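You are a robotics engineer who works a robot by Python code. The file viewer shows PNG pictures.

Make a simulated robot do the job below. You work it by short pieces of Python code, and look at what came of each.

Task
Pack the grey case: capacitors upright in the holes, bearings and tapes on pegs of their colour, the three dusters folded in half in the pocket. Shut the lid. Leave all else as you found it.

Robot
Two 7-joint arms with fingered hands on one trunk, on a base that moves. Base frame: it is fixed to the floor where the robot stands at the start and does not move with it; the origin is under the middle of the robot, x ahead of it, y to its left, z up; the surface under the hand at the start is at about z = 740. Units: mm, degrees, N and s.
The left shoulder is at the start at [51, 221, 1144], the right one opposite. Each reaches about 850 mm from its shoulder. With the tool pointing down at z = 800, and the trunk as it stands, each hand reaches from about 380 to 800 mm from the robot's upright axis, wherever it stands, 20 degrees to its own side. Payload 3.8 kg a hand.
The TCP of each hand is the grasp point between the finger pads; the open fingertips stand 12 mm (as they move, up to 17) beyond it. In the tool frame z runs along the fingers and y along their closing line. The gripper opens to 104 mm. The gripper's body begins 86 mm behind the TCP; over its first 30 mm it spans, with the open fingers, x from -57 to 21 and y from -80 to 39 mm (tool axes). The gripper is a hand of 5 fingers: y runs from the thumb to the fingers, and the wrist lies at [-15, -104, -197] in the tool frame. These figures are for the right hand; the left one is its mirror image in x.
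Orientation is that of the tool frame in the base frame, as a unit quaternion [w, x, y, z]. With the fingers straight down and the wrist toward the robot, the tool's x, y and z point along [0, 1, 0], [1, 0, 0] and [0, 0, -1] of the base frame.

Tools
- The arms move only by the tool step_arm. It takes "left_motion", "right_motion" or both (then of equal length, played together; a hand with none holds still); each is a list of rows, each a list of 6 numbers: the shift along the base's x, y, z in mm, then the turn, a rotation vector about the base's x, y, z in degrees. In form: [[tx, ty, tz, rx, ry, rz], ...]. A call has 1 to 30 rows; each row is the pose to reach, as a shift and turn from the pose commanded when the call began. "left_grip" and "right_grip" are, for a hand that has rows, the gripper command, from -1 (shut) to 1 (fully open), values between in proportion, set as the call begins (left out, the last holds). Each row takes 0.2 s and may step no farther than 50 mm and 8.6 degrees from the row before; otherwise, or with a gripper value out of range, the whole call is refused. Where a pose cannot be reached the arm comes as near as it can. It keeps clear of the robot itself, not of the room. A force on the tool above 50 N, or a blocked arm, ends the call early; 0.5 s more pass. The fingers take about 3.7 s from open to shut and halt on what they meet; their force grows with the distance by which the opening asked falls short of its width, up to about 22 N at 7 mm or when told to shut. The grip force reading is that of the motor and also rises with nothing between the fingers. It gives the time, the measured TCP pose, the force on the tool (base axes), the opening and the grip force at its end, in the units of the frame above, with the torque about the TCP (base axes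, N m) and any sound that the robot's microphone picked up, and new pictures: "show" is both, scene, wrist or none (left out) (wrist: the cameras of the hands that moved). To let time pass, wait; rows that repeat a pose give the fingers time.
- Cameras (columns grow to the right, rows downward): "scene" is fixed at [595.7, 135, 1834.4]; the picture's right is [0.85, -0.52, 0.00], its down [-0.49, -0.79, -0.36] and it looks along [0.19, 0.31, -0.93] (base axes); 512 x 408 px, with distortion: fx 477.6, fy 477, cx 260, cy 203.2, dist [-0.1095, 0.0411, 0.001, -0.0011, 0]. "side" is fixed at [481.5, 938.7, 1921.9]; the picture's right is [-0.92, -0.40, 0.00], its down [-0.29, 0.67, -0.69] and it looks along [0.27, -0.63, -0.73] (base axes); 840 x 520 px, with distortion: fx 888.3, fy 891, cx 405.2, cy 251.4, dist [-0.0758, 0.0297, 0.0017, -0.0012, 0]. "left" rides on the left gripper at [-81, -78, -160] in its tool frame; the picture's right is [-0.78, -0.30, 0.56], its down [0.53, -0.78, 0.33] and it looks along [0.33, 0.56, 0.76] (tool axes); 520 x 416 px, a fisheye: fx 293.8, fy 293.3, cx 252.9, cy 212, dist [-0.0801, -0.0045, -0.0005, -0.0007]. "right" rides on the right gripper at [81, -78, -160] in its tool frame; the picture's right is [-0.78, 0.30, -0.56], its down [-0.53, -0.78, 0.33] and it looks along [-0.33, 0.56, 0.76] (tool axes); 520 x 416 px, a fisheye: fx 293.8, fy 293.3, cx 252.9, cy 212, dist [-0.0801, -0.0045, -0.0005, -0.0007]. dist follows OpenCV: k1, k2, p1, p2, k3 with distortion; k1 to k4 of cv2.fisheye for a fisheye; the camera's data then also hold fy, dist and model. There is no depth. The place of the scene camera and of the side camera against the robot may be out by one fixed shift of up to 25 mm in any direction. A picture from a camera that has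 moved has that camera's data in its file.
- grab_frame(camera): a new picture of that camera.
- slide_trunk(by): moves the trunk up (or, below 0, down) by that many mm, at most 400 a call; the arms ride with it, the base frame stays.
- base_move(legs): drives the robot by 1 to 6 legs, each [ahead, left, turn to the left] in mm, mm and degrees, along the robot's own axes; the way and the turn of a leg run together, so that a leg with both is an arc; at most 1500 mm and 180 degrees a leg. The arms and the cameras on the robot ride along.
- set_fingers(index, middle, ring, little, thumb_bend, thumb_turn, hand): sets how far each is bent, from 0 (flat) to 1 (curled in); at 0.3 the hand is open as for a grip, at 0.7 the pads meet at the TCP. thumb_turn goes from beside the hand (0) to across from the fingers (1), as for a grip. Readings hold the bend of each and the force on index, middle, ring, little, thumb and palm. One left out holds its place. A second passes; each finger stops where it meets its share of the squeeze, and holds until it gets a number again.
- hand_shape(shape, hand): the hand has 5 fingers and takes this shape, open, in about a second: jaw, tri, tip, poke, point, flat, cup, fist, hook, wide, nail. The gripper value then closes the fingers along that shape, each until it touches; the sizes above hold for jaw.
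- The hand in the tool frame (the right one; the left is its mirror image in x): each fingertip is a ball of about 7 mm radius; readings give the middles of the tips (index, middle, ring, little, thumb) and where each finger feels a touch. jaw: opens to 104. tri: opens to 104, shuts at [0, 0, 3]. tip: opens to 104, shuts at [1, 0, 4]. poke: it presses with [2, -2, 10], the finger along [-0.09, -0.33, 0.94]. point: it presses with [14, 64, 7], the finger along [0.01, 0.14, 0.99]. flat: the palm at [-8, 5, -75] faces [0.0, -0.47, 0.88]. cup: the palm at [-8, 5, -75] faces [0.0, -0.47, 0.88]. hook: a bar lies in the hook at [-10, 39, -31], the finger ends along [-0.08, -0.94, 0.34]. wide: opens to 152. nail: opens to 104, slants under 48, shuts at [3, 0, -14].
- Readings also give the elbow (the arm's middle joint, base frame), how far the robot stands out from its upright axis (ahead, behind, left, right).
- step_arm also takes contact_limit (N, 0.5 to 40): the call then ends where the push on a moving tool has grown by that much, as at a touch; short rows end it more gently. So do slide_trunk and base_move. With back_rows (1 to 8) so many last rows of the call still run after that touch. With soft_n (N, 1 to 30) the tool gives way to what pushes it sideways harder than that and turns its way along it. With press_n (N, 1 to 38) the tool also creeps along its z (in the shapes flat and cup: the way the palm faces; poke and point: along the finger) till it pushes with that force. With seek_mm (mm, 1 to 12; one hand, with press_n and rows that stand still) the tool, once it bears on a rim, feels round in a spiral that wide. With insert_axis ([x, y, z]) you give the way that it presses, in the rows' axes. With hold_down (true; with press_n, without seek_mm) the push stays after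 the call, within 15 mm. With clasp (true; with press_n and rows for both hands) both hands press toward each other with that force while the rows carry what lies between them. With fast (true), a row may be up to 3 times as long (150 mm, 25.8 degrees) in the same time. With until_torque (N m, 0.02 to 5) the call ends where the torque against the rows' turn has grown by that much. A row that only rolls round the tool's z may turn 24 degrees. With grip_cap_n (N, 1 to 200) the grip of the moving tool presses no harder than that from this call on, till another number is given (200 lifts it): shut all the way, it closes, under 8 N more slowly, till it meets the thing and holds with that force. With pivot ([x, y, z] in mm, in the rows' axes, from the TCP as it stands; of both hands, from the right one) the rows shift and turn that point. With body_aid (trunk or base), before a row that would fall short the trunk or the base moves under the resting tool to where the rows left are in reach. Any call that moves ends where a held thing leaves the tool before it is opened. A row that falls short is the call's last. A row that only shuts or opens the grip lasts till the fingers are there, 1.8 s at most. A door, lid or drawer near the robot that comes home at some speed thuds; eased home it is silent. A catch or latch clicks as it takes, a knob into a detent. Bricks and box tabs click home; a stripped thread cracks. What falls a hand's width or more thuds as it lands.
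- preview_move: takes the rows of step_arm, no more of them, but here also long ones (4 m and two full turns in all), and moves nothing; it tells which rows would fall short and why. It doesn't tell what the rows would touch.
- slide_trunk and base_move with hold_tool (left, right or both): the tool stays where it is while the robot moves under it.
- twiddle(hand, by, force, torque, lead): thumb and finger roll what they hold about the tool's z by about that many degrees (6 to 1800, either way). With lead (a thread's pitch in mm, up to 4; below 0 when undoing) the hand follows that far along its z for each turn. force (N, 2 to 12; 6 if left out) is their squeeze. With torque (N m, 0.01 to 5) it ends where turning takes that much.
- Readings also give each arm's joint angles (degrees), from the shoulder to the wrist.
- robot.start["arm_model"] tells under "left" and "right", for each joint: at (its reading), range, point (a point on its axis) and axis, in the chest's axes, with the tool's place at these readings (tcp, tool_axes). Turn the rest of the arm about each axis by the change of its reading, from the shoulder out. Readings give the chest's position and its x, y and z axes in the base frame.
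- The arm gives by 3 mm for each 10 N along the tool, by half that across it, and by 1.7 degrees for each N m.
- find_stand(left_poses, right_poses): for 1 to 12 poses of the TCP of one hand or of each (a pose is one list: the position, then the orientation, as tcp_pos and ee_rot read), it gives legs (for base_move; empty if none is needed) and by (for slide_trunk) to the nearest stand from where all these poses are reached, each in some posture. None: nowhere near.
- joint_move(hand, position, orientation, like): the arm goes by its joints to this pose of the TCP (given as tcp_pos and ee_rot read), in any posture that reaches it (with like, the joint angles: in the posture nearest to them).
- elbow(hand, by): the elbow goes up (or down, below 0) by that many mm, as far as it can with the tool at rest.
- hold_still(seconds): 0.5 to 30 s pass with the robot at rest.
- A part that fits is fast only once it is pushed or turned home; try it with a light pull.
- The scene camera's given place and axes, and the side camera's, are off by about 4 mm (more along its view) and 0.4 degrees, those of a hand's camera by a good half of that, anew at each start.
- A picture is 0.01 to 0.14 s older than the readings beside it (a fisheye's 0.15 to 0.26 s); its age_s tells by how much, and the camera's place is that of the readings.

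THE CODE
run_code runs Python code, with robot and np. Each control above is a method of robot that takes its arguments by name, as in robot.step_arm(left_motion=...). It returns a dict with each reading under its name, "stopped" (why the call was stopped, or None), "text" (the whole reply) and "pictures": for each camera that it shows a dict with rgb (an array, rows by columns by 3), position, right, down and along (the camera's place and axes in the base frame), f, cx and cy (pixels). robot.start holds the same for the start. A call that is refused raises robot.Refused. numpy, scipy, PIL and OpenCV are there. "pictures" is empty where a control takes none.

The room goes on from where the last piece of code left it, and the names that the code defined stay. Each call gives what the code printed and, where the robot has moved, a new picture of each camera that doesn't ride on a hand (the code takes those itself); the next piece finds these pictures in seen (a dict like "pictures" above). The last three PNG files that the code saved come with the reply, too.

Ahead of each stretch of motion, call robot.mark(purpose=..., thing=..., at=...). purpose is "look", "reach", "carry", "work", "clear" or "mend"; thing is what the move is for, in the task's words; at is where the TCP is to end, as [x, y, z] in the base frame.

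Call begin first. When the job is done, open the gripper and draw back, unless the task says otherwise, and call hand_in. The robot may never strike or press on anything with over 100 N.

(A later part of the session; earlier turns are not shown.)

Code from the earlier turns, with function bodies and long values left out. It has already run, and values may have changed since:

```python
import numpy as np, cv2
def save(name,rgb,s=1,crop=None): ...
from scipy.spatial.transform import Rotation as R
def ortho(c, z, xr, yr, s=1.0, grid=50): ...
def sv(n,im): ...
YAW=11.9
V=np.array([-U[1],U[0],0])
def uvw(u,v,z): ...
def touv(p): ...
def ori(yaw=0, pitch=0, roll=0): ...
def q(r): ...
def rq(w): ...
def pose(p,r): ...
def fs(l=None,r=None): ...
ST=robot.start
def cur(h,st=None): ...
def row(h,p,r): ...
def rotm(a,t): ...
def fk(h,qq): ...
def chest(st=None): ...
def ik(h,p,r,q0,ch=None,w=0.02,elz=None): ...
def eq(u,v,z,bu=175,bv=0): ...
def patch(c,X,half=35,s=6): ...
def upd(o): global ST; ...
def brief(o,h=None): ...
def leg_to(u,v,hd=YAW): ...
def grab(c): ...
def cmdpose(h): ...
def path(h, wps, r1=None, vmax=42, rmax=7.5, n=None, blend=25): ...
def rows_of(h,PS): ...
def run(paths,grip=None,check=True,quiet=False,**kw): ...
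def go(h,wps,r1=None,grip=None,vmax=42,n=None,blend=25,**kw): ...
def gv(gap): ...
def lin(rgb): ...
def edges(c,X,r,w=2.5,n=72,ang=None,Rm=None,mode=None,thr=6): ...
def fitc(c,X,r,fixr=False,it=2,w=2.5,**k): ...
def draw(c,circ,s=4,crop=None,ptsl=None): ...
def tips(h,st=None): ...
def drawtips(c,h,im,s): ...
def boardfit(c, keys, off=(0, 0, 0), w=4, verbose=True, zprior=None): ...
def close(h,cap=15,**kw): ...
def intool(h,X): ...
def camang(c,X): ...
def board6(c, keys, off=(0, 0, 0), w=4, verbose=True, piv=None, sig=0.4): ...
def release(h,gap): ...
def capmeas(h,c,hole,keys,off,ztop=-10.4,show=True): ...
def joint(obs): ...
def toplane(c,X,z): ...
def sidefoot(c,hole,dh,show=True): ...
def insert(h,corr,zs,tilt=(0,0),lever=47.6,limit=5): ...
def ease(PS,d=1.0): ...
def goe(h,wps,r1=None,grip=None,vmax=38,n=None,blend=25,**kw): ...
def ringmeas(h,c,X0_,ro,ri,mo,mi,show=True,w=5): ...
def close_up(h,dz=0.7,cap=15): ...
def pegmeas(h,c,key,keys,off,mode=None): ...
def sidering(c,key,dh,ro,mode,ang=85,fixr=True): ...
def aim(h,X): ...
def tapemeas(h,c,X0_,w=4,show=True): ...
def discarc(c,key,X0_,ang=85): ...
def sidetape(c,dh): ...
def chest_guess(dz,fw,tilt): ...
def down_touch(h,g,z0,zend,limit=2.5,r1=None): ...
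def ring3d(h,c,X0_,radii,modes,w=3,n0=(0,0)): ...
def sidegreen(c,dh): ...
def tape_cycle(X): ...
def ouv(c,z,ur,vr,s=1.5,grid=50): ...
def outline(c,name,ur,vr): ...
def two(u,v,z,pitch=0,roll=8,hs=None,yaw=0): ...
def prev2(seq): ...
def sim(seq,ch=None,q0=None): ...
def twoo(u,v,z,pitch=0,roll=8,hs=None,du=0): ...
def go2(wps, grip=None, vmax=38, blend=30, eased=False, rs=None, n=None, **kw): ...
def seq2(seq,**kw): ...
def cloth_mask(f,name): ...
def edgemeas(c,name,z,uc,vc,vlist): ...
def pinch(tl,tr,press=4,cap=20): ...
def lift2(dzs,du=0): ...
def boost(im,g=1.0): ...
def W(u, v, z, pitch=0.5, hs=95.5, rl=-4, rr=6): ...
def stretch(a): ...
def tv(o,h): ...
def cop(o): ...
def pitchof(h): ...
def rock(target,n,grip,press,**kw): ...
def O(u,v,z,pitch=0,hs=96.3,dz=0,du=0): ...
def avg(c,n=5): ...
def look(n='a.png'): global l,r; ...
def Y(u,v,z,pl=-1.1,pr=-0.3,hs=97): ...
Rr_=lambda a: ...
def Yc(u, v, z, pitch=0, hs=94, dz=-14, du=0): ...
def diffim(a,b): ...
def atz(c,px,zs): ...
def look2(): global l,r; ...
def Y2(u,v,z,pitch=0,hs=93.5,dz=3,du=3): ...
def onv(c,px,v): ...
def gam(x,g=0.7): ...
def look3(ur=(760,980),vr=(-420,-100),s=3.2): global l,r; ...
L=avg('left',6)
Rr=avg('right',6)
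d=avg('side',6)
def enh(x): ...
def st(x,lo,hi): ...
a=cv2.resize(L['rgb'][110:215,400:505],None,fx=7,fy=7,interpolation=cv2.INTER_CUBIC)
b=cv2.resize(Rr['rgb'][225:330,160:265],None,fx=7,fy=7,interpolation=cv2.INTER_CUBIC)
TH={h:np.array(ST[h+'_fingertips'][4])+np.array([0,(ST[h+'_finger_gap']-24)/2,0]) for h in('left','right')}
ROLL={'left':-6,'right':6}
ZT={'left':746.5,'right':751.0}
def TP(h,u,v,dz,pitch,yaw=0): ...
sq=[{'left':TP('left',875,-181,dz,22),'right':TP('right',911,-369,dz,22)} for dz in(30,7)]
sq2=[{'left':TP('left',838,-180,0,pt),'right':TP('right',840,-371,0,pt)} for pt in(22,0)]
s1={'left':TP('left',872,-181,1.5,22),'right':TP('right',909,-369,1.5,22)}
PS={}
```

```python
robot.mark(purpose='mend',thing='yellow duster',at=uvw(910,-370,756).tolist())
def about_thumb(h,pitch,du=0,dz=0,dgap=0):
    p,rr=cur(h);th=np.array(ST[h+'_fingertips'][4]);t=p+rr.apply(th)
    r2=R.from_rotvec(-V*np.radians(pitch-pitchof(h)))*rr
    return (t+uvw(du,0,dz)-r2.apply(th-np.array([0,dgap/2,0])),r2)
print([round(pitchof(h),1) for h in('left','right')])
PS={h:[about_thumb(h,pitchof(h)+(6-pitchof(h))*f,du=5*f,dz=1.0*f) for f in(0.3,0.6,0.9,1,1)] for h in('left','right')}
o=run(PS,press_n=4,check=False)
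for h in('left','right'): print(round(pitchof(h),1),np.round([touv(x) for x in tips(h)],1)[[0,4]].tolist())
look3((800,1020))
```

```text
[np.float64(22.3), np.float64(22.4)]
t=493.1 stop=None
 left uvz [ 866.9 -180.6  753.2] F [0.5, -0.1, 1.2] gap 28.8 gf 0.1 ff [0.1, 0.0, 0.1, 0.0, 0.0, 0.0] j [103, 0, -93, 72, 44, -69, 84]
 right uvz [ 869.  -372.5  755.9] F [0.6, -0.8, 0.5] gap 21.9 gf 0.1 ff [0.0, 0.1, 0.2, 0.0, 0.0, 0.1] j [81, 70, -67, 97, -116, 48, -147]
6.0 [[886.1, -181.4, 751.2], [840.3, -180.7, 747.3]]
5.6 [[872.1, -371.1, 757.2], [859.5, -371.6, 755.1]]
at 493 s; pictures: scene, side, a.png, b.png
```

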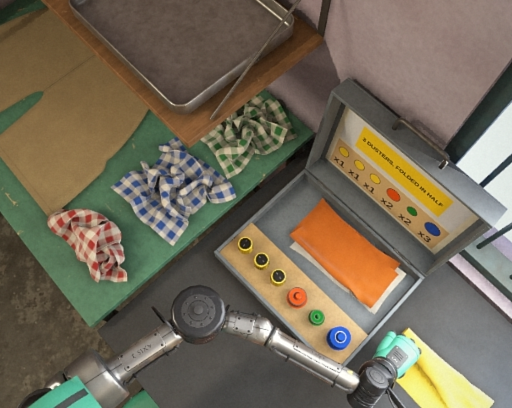

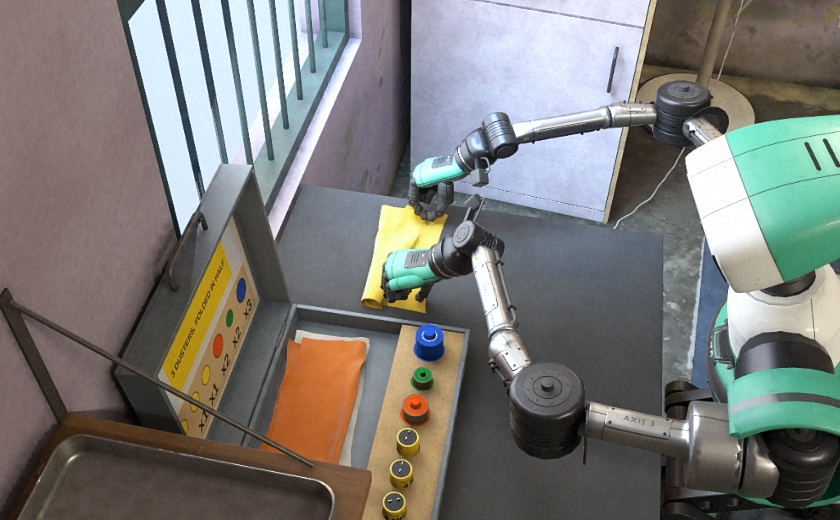

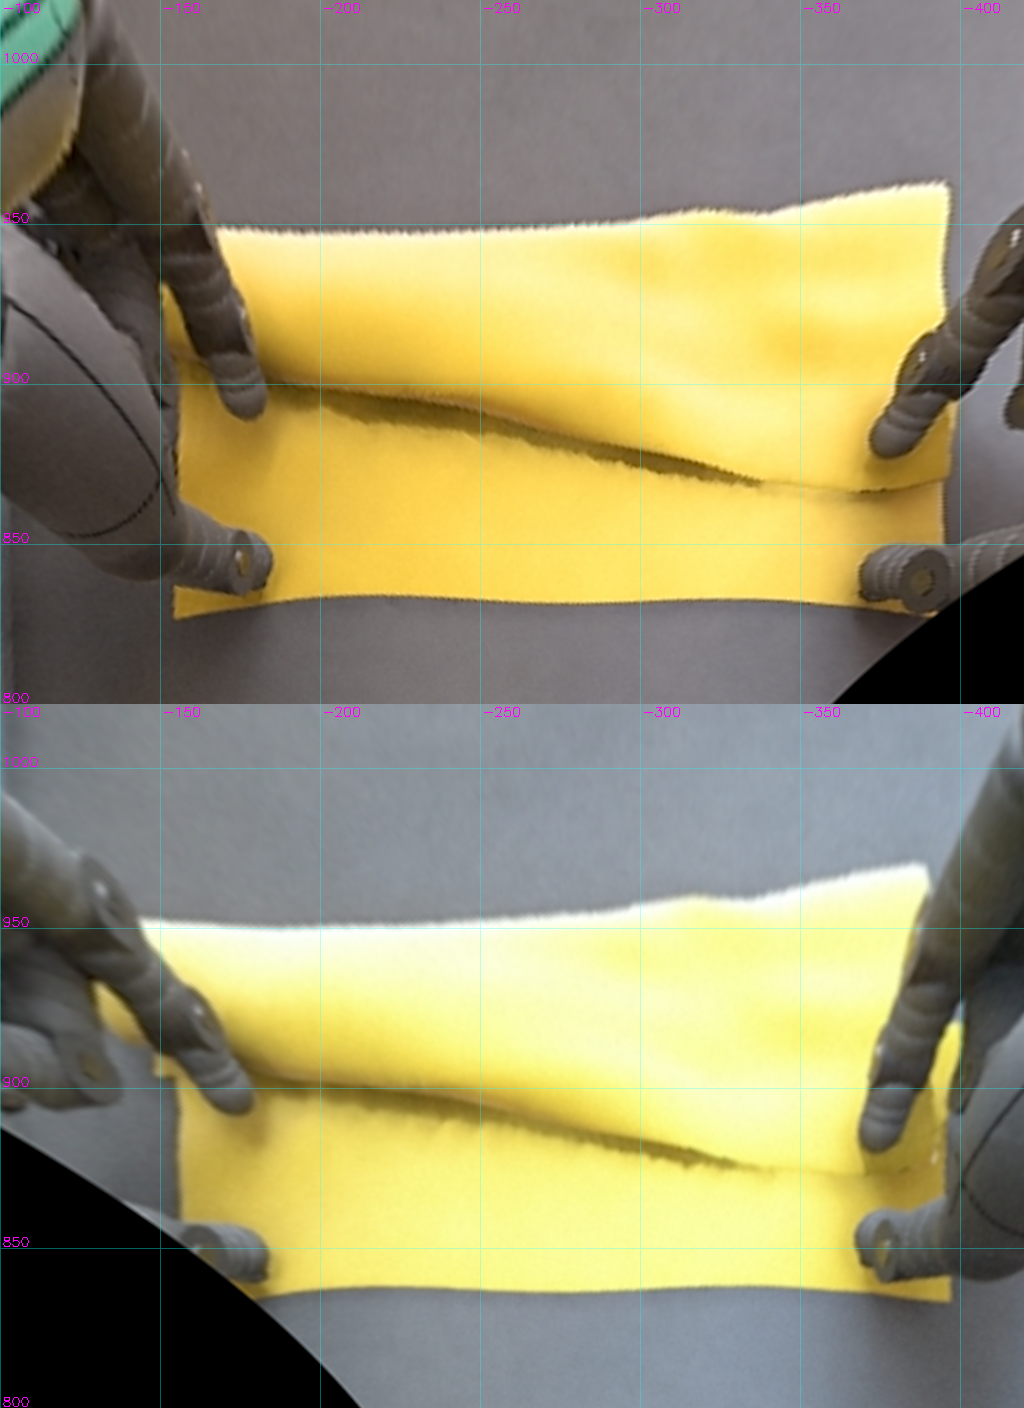

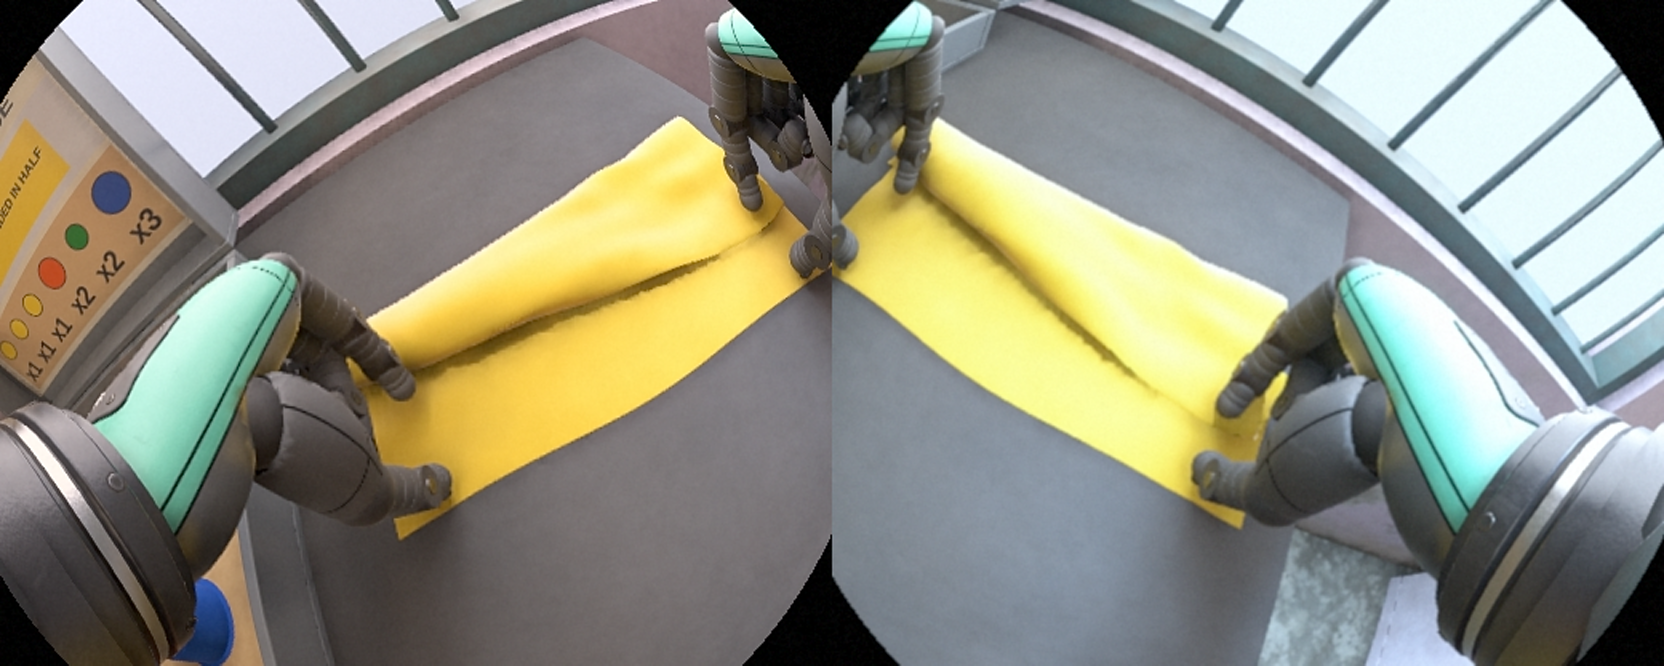

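```python
o=robot.grab_frame(camera='right');print([k for k in o if k!='pictures'])
o=upd(robot.hold_still(seconds=0.5));brief(o)
for h in('left','right'): print(round(pitchof(h),1),np.round([touv(x) for x in tips(h)],1)[[0,4]].tolist(),ST[h+'_fingertips'],[ (k,ST[k]) for k in ST if h in k and ('bend' in k or 'touch' in k)])
look3((800,1020))
```

```text
['stopped', 'text', 'taken']
t=493.6 stop=None
 left uvz [ 866.9 -180.3  752.9] F [-0.2, 0.4, -0.3] gap 25.3 gf 0.1 ff [0.0, 0.0, 0.0, 0.1, 0.0, 0.0] j [103, 0, -93, 72, 43, -69, 84]
 right uvz [ 869.3 -372.3  756.4] F [0.6, -0.4, 1.1] gap 19.6 gf 0.1 ff [0.1, 0.0, 0.0, 0.1, 0.1, 0.0] j [81, 70, -67, 97, -116, 48, -147]
6.0 [[886.2, -181.1, 750.9], [845.0, -181.0, 747.7]] [[-0.3, 18.9, 4.0], [8.5, -2.6, -46.5], [25.4, -8.1, -55.1], [36.4, -7.7, -62.1], [-0.4, -22.4, 2.9]] [('left_bend', [0.6, 0.93, 0.95, 0.96, 0.6, 1.0])]
5.7 [[887.9, -371.0, 754.8], [850.7, -371.8, 752.2]] [[0.8, 18.3, 3.6], [-7.3, -2.8, -48.6], [-25.0, -6.6, -55.9], [-36.0, -8.6, -62.3], [0.3, -18.9, 2.4]] [('right_bend', [0.6, 0.93, 0.95, 0.96, 0.62, 1.0])]
at 494 s; pictures: scene, side, a.png, b.png
```

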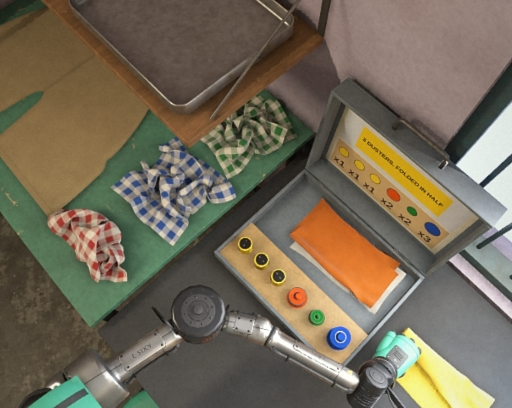

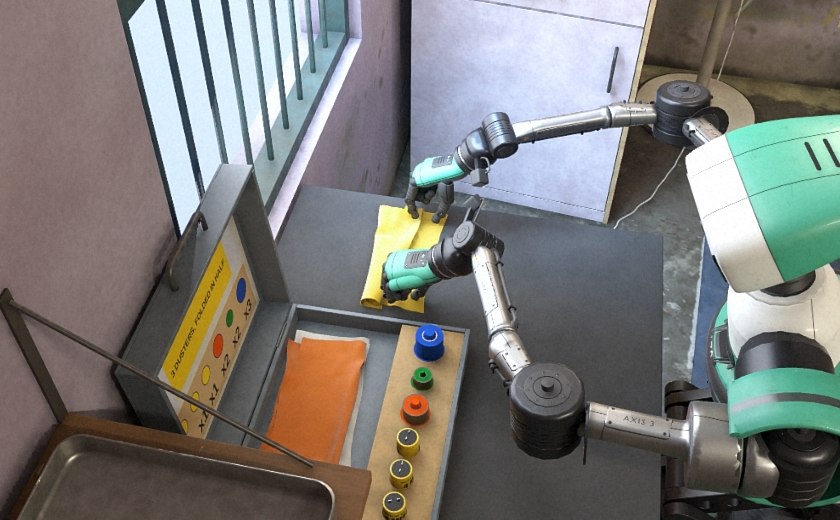

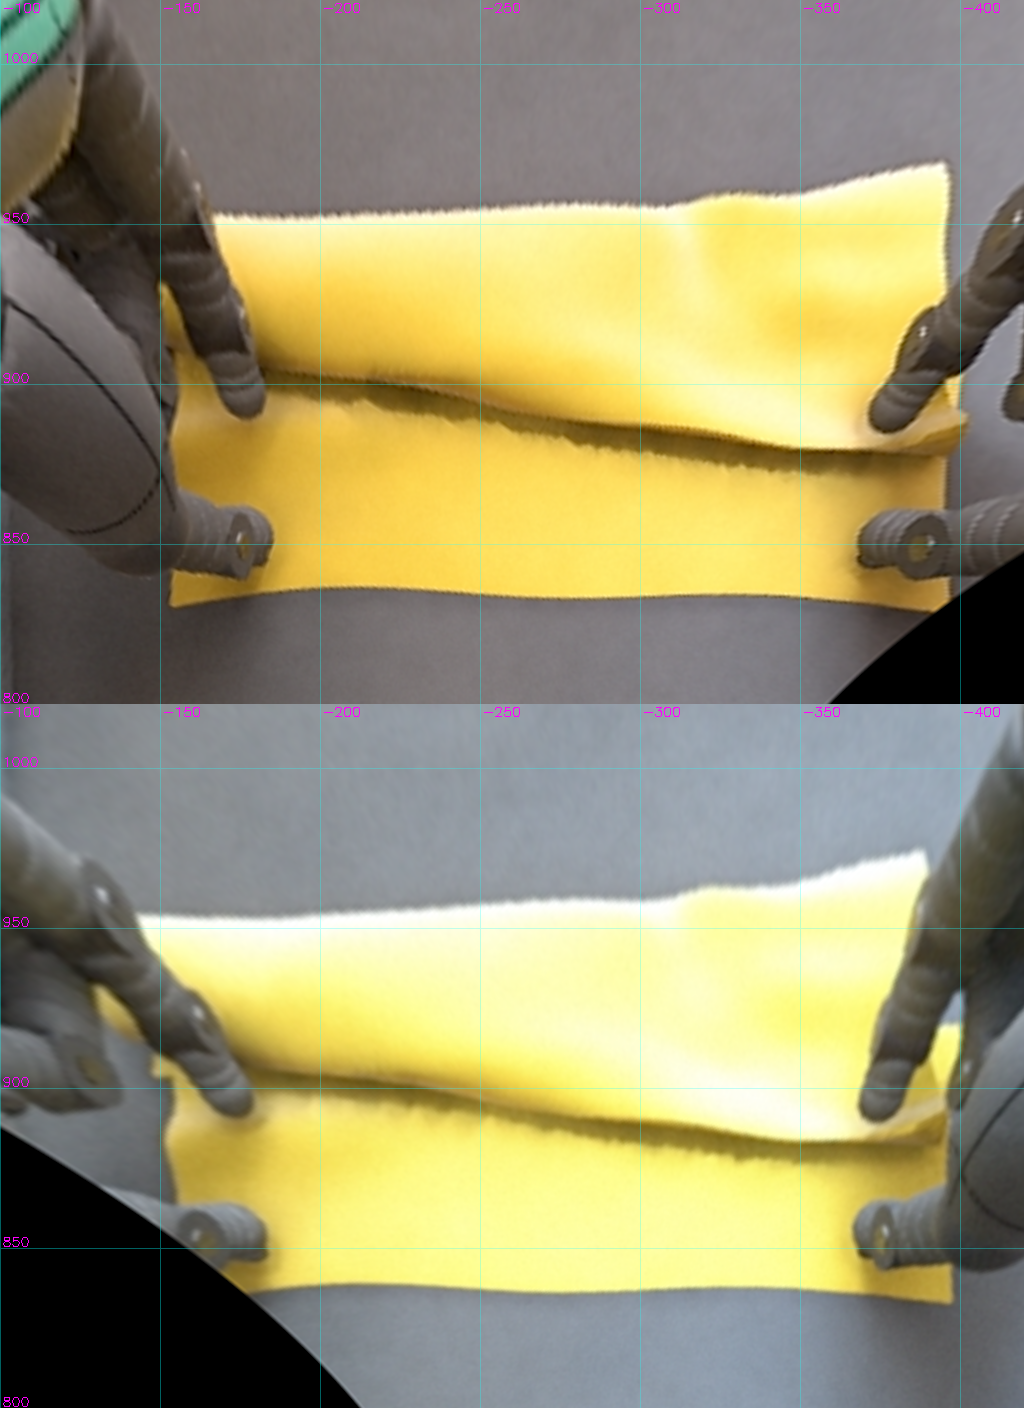

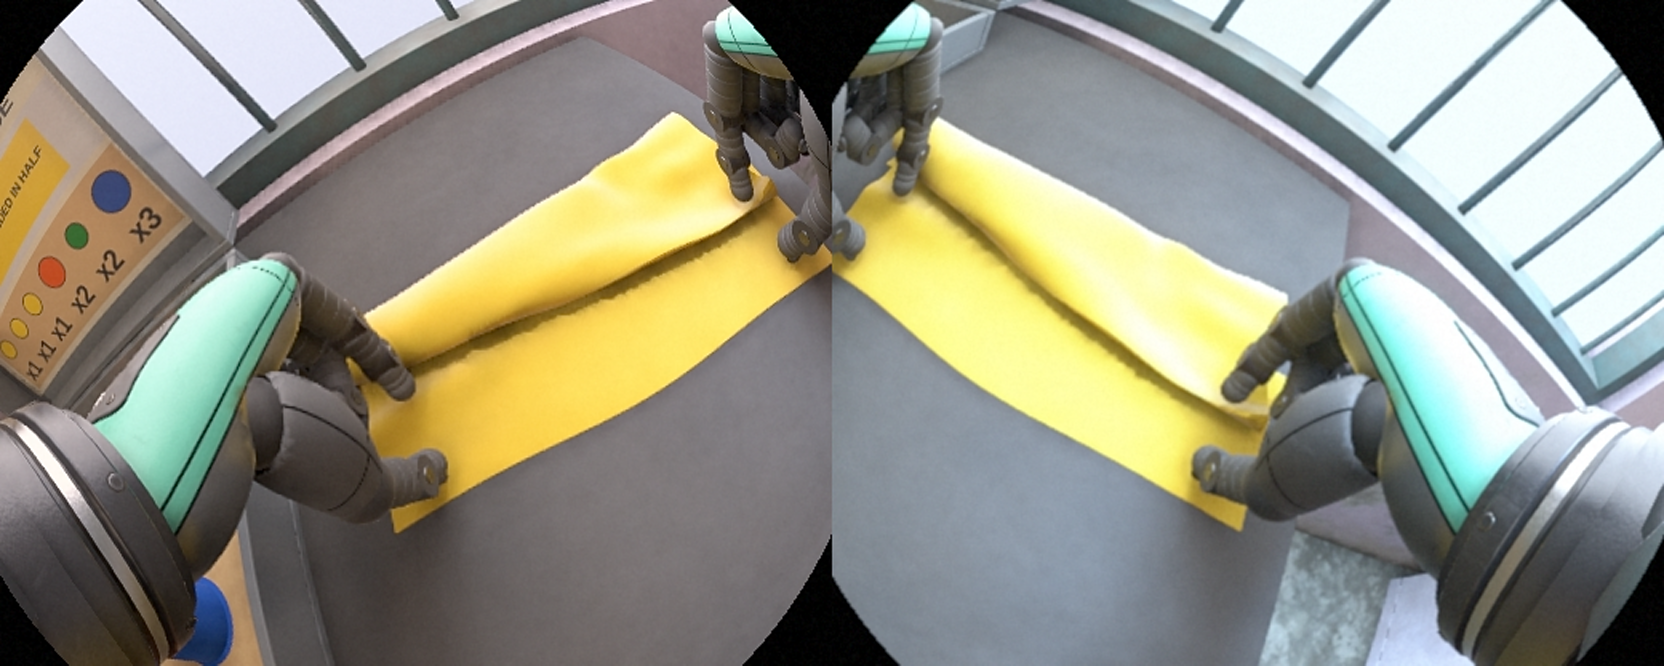

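```python
PS={h:[about_thumb(h,6,dz=-1.5)]*3 for h in('left','right')}
o=run(PS,press_n=5,check=False)
PS={}
N=14
for h in('left','right'):
    p,rr=cur(h);pt=pitchof(h);PS[h]=[]
    for k in range(1,N+2):
        f=min(k/N,1);g=76*f;th=np.degrees(np.arcsin(4.5/(38+g)))
        r2=R.from_rotvec(-V*np.radians(th-pt))*rr
        t=p+rr.apply([0,-19.3,3]);PS[h].append((t-r2.apply([0,-19.3-g/2,3]),r2))
o=run(PS,press_n=5,check=False,grip=gv(100))
for h in('left','right'): print(round(pitchof(h),1),np.round([touv(x) for x in tips(h)],1)[[0,4]].tolist())
look3((800,1040))
d=grab('side');save('c.png',d['rgb'],4,(280,160,500,350))
```

```text
t=494.9 stop=None
 left uvz [ 866.7 -181.1  751.5] F [-1.0, 1.0, 8.1] gap 24.4 gf 0.1 ff [0.0, 0.1, 0.0, 0.1, 0.1, 0.0] j [102, 0, -93, 71, 43, -69, 84]
 right uvz [ 868.8 -371.7  755.8] F [0.7, -0.8, 3.7] gap 23.5 gf 0.0 ff [0.0, 0.0, 0.0, 0.0, 0.0, 0.1] j [81, 70, -67, 97, -116, 48, -147]
t=498.4 stop=None
 left uvz [ 902.7 -182.4  749.4] F [-3.4, -1.2, 4.9] gap 92.2 gf 0.2 ff [0.1, 0.1, 0.0, 0.1, 0.3, 0.1] j [101, -6, -90, 54, 50, -65, 71]
 right uvz [ 905.9 -370.7  753.4] F [-2.0, -1.0, 4.9] gap 94.1 gf 0.1 ff [0.0, 0.1, 0.0, 0.0, 0.2, 0.0] j [85, 61, -66, 84, -112, 53, -154]
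1.8 [[960.0, -182.6, 747.9], [846.1, -182.4, 745.7]]
2.2 [[959.4, -370.1, 751.7], [849.6, -370.6, 749.6]]
at 503 s; pictures: scene, side, a.png, b.png, c.png
```

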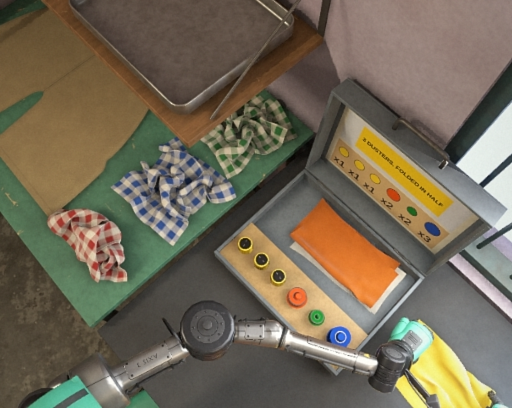

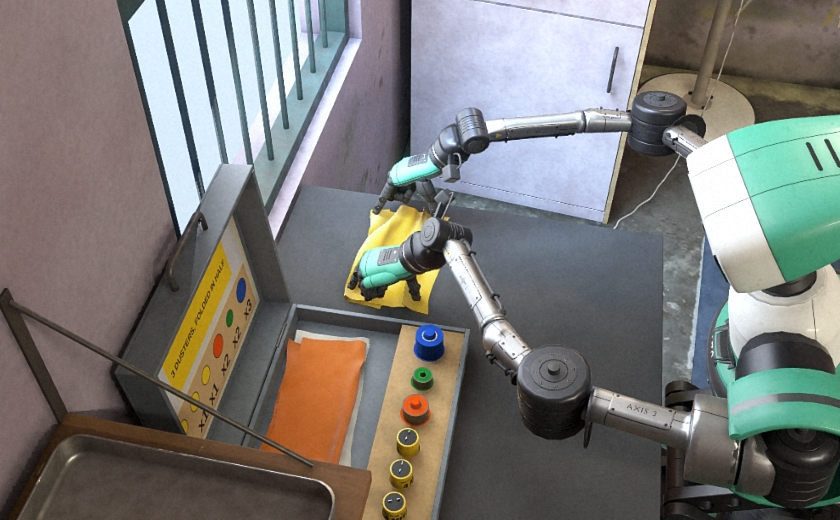

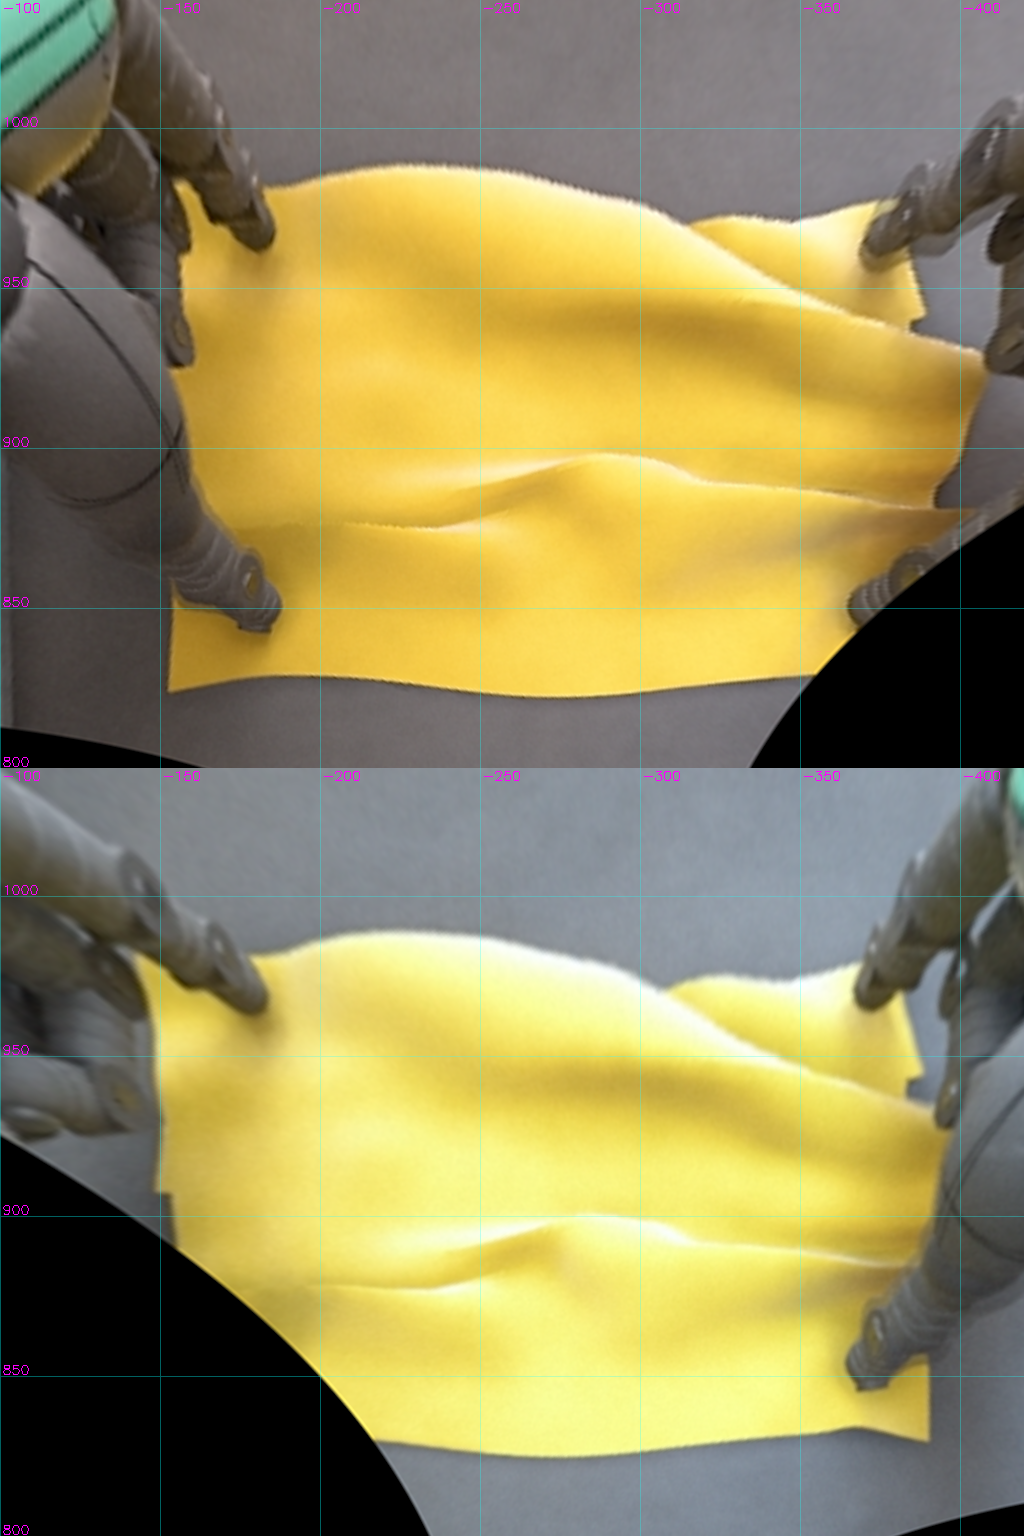

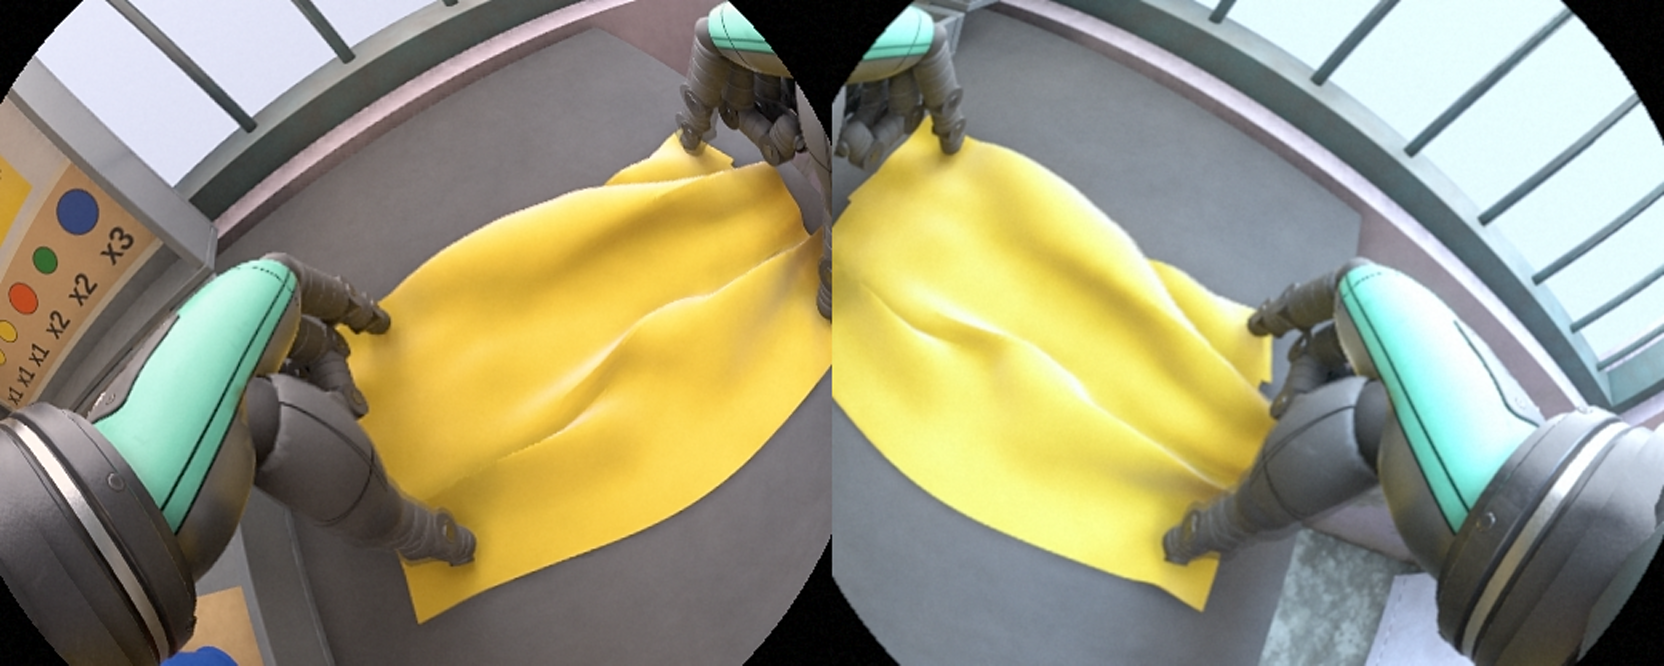

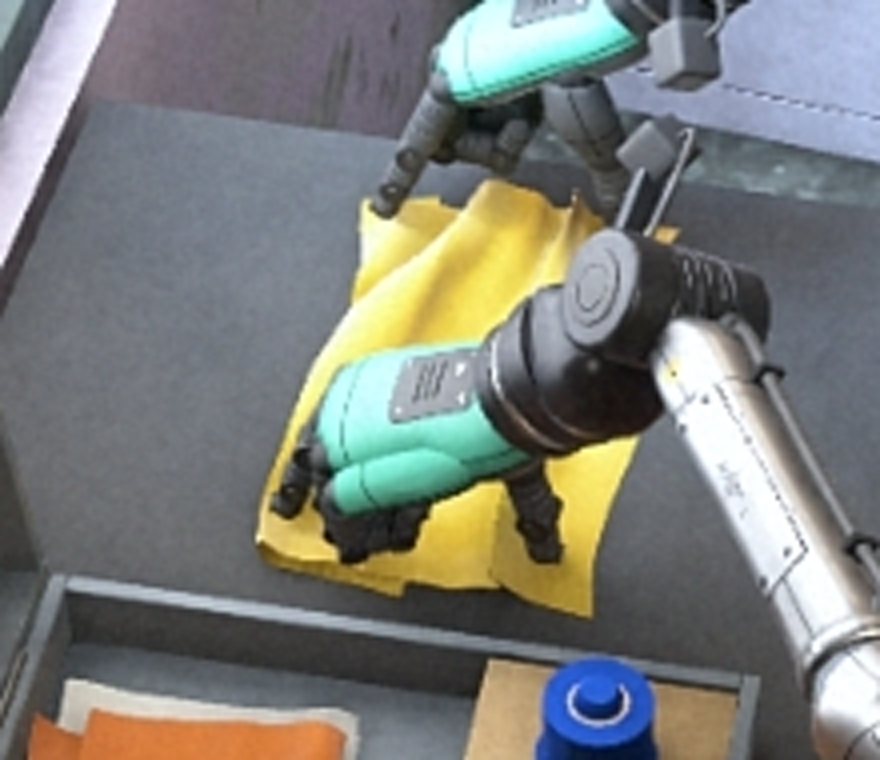

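```python
robot.mark(purpose='mend',thing='yellow duster',at=uvw(860,-370,765).tolist())
PS={}
for h,D in(('left',40),('right',42)):
    pt=pitchof(h)
    PS[h]=[about_thumb(h,pt+(16-pt)*f) for f in(0.35,0.7,1)]+[about_thumb(h,16,du=-D*f) for f in np.linspace(1/8,1,8)]
o=run(PS,press_n=3,check=False)
for h in('left','right'): print(round(pitchof(h),1),np.round([touv(x) for x in tips(h)],1)[[0,4]].tolist())
look3((770,1010))
d=grab('side');save('c.png',d['rgb'],4,(280,160,500,350))
```

```text
t=505.9 stop=None
 left uvz [ 865.3 -180.9  761.7] F [4.8, 3.1, 7.5] gap 85.6 gf 0.1 ff [0.0, 0.1, 0.1, 0.0, 0.1, 0.0] j [101, 2, -95, 79, 30, -72, 92]
 right uvz [ 865.1 -370.9  766.9] F [5.2, -0.2, 6.6] gap 91.5 gf 0.0 ff [0.0, 0.0, 0.0, 0.0, 0.1, 0.1] j [75, 76, -65, 106, -129, 37, -135]
16.2 [[921.1, -180.8, 774.5], [825.9, -182.0, 746.7]]
16.3 [[920.3, -370.6, 779.9], [823.9, -368.9, 751.4]]
at 510 s; pictures: scene, side, a.png, b.png, c.png
```

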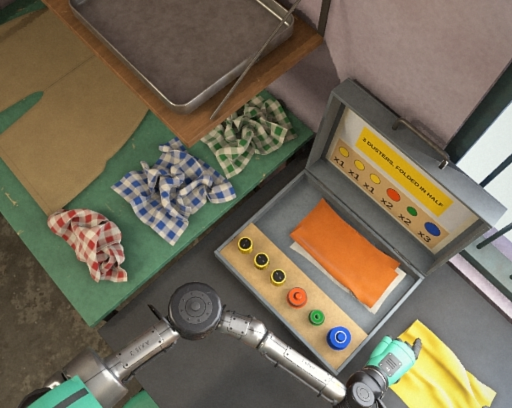

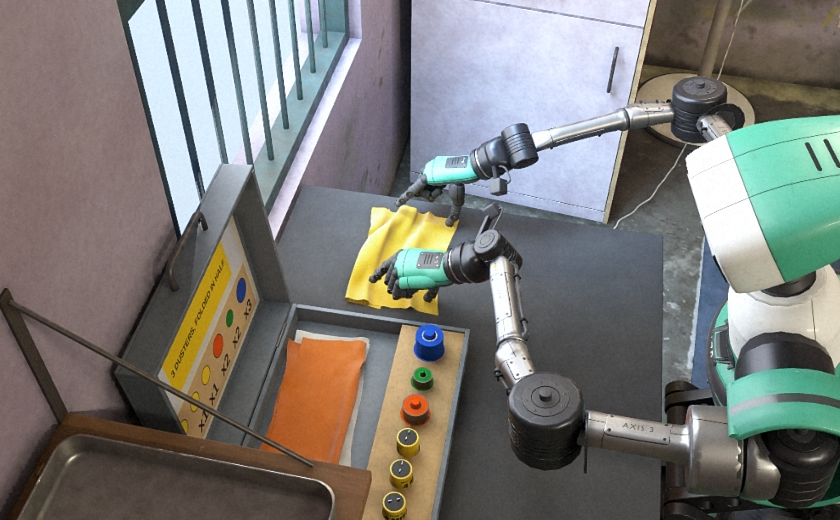

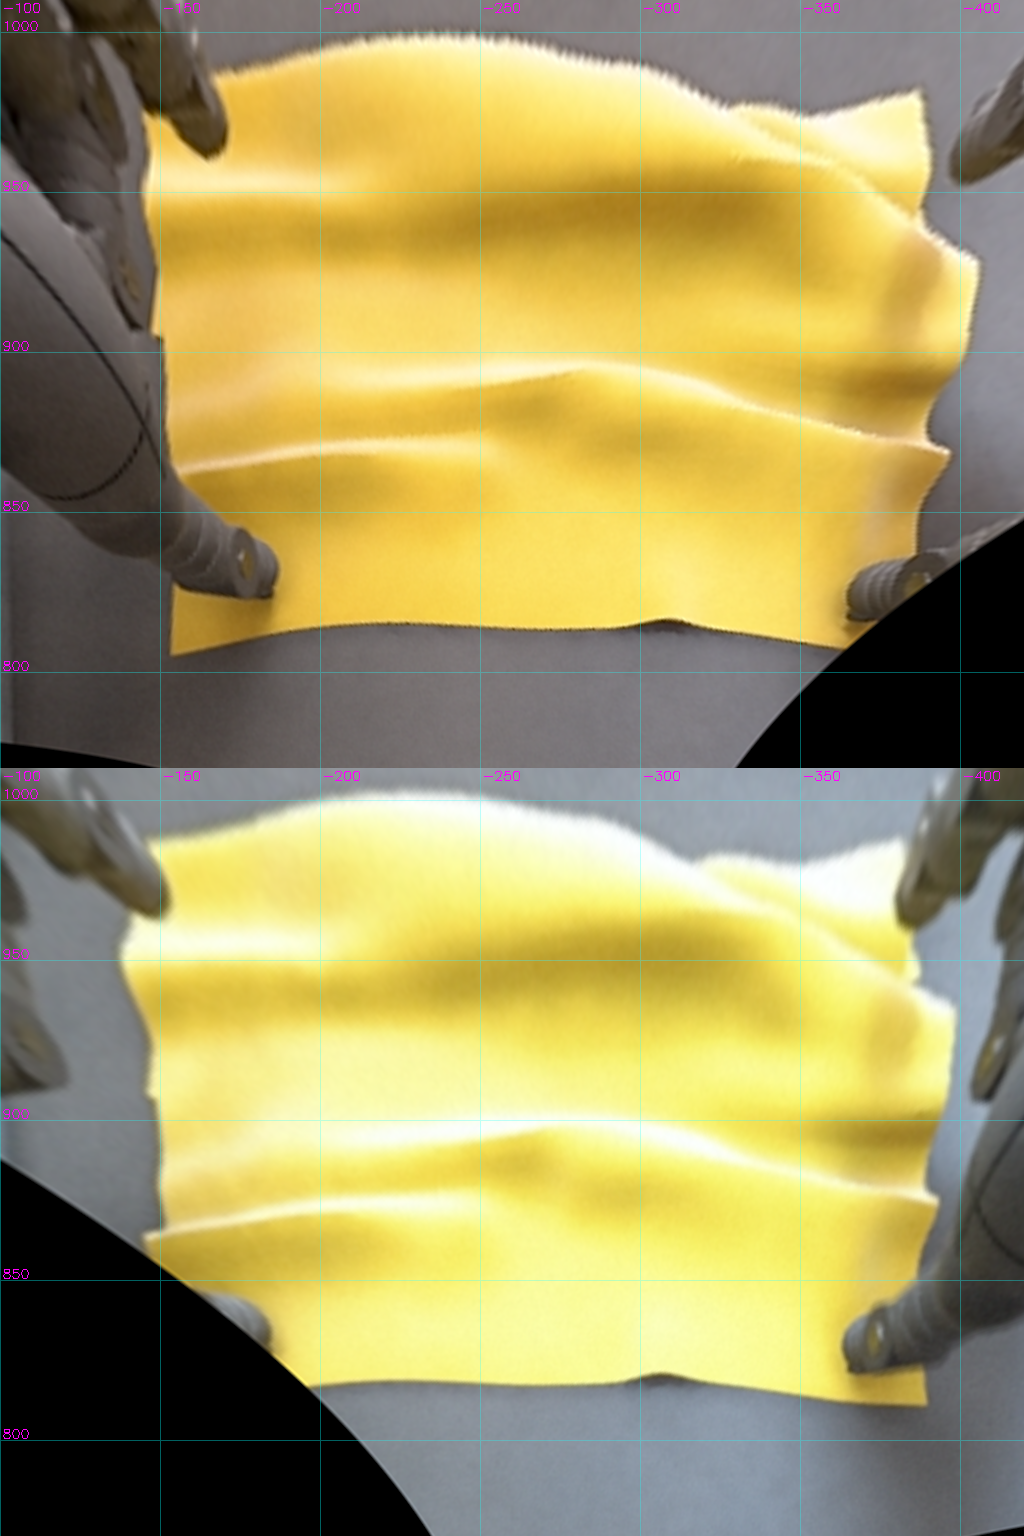

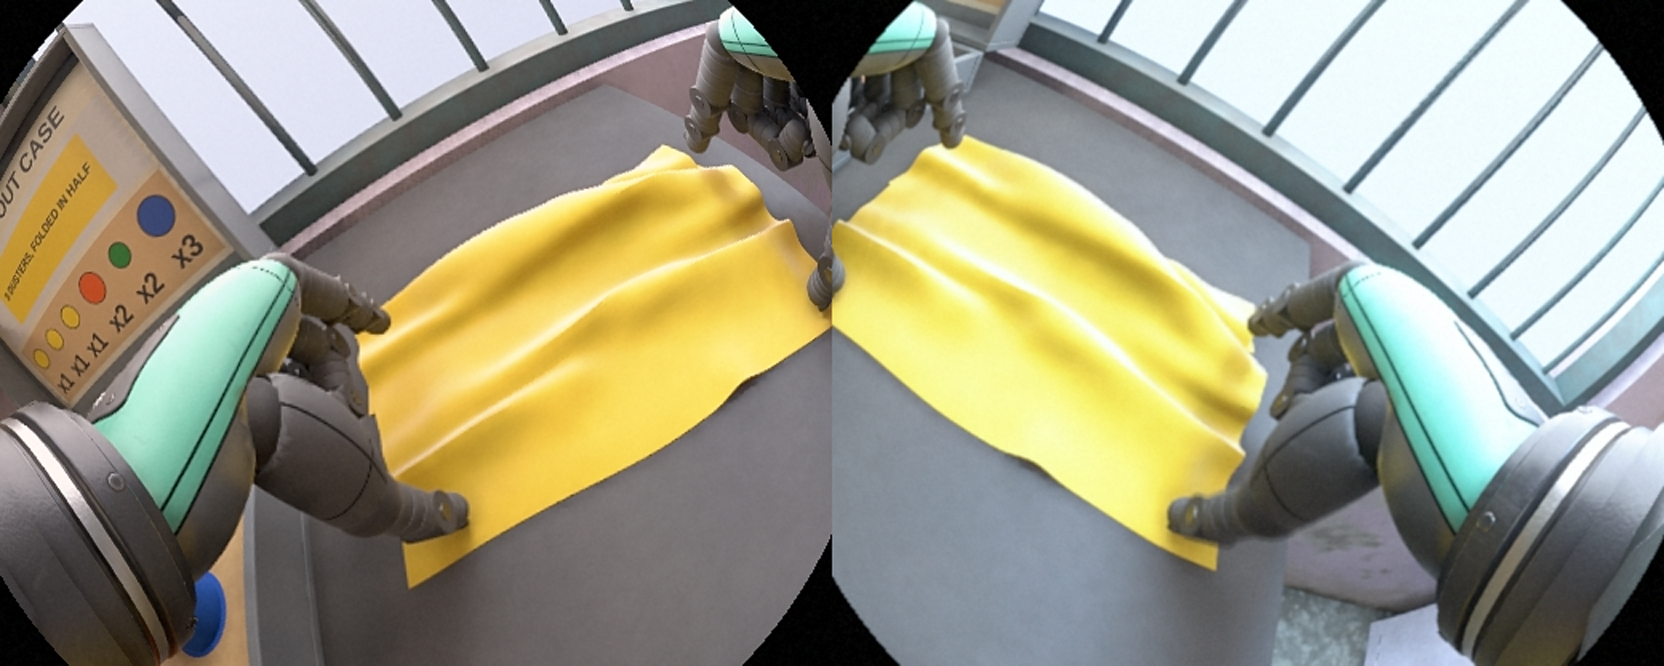

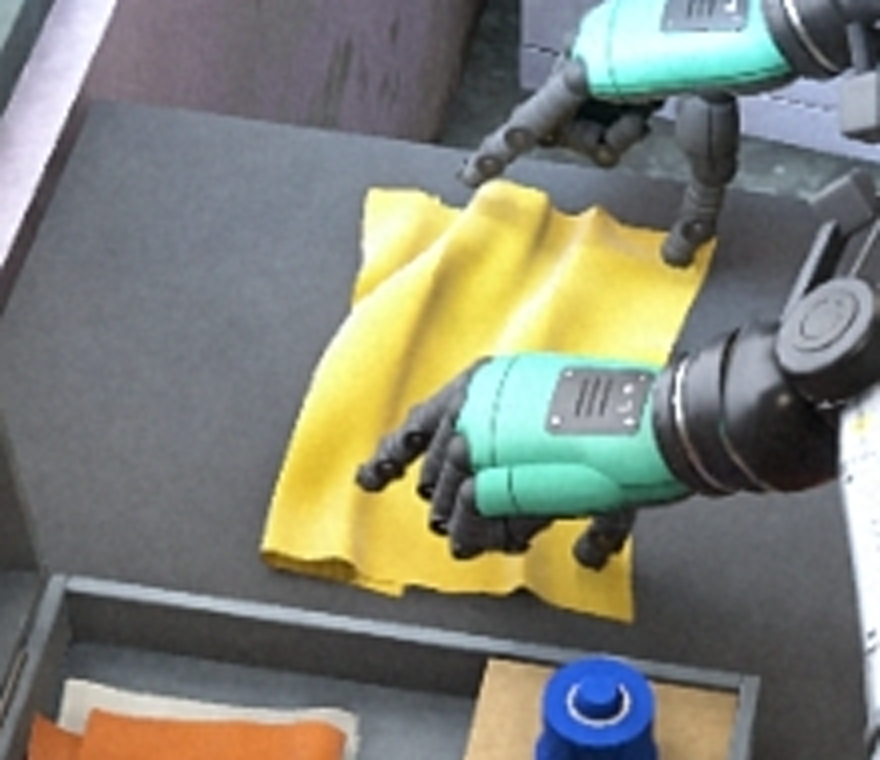

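```python
robot.mark(purpose='reach',thing='yellow duster',at=uvw(836,-368,754).tolist())
PS={}
for h,v,z0,pe in(('left',-181,749,-0.8),('right',-368,753.5,-0.2)):
    p,rr=cur(h);a=touv(p);PS[h]=[]
    prof=[(0,8,16),(0,20,15),(-3,28,13),(-7,30,11),(-11,30,9),(-15,29,7),(-19,27,5),(-23,23,3),(-26,18,1.5),(-28,13,0.5),(-29,8,0),(-30,4,0),(-30,1,0),(-30,0,0)]
    for k,(du,dz,pt) in enumerate(prof):
        f=(k+1)/len(prof)
        PS[h].append((uvw(a[0]+du,a[1]+(v-a[1])*f,a[2]+dz-(a[2]-z0-13)*f),ori(YAW,pt+pe*f,ROLL[h])))
o=run(PS,grip=gv(23))
for h in('left','right'): print(round(pitchof(h),1),np.round([touv(x) for x in tips(h)],1)[[0,4]].tolist())
look3((770,1010))
d=grab('side');save('c.png',d['rgb'],4,(280,160,500,350))
```

```text
t=514.3 stop=None
 left uvz [ 834.1 -181.6  757.5] F [0.5, -0.1, -0.6] gap 21.4 gf 0.1 ff [0.0, 0.0, 0.0, 0.0, 0.1, 0.1] j [101, 1, -88, 75, 47, -76, 81]
 right uvz [ 834.4 -368.3  761.1] F [0.5, -0.4, 0.7] gap 20.9 gf 0.1 ff [0.0, 0.0, 0.0, 0.0, 0.1, 0.0] j [80, 73, -63, 102, -112, 55, -146]
-0.5 [[852.0, -181.9, 753.1], [813.9, -181.6, 754.7]]
-0.1 [[852.9, -367.6, 756.8], [815.6, -367.8, 758.5]]
at 514 s; pictures: scene, side, a.png, b.png, c.png
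```

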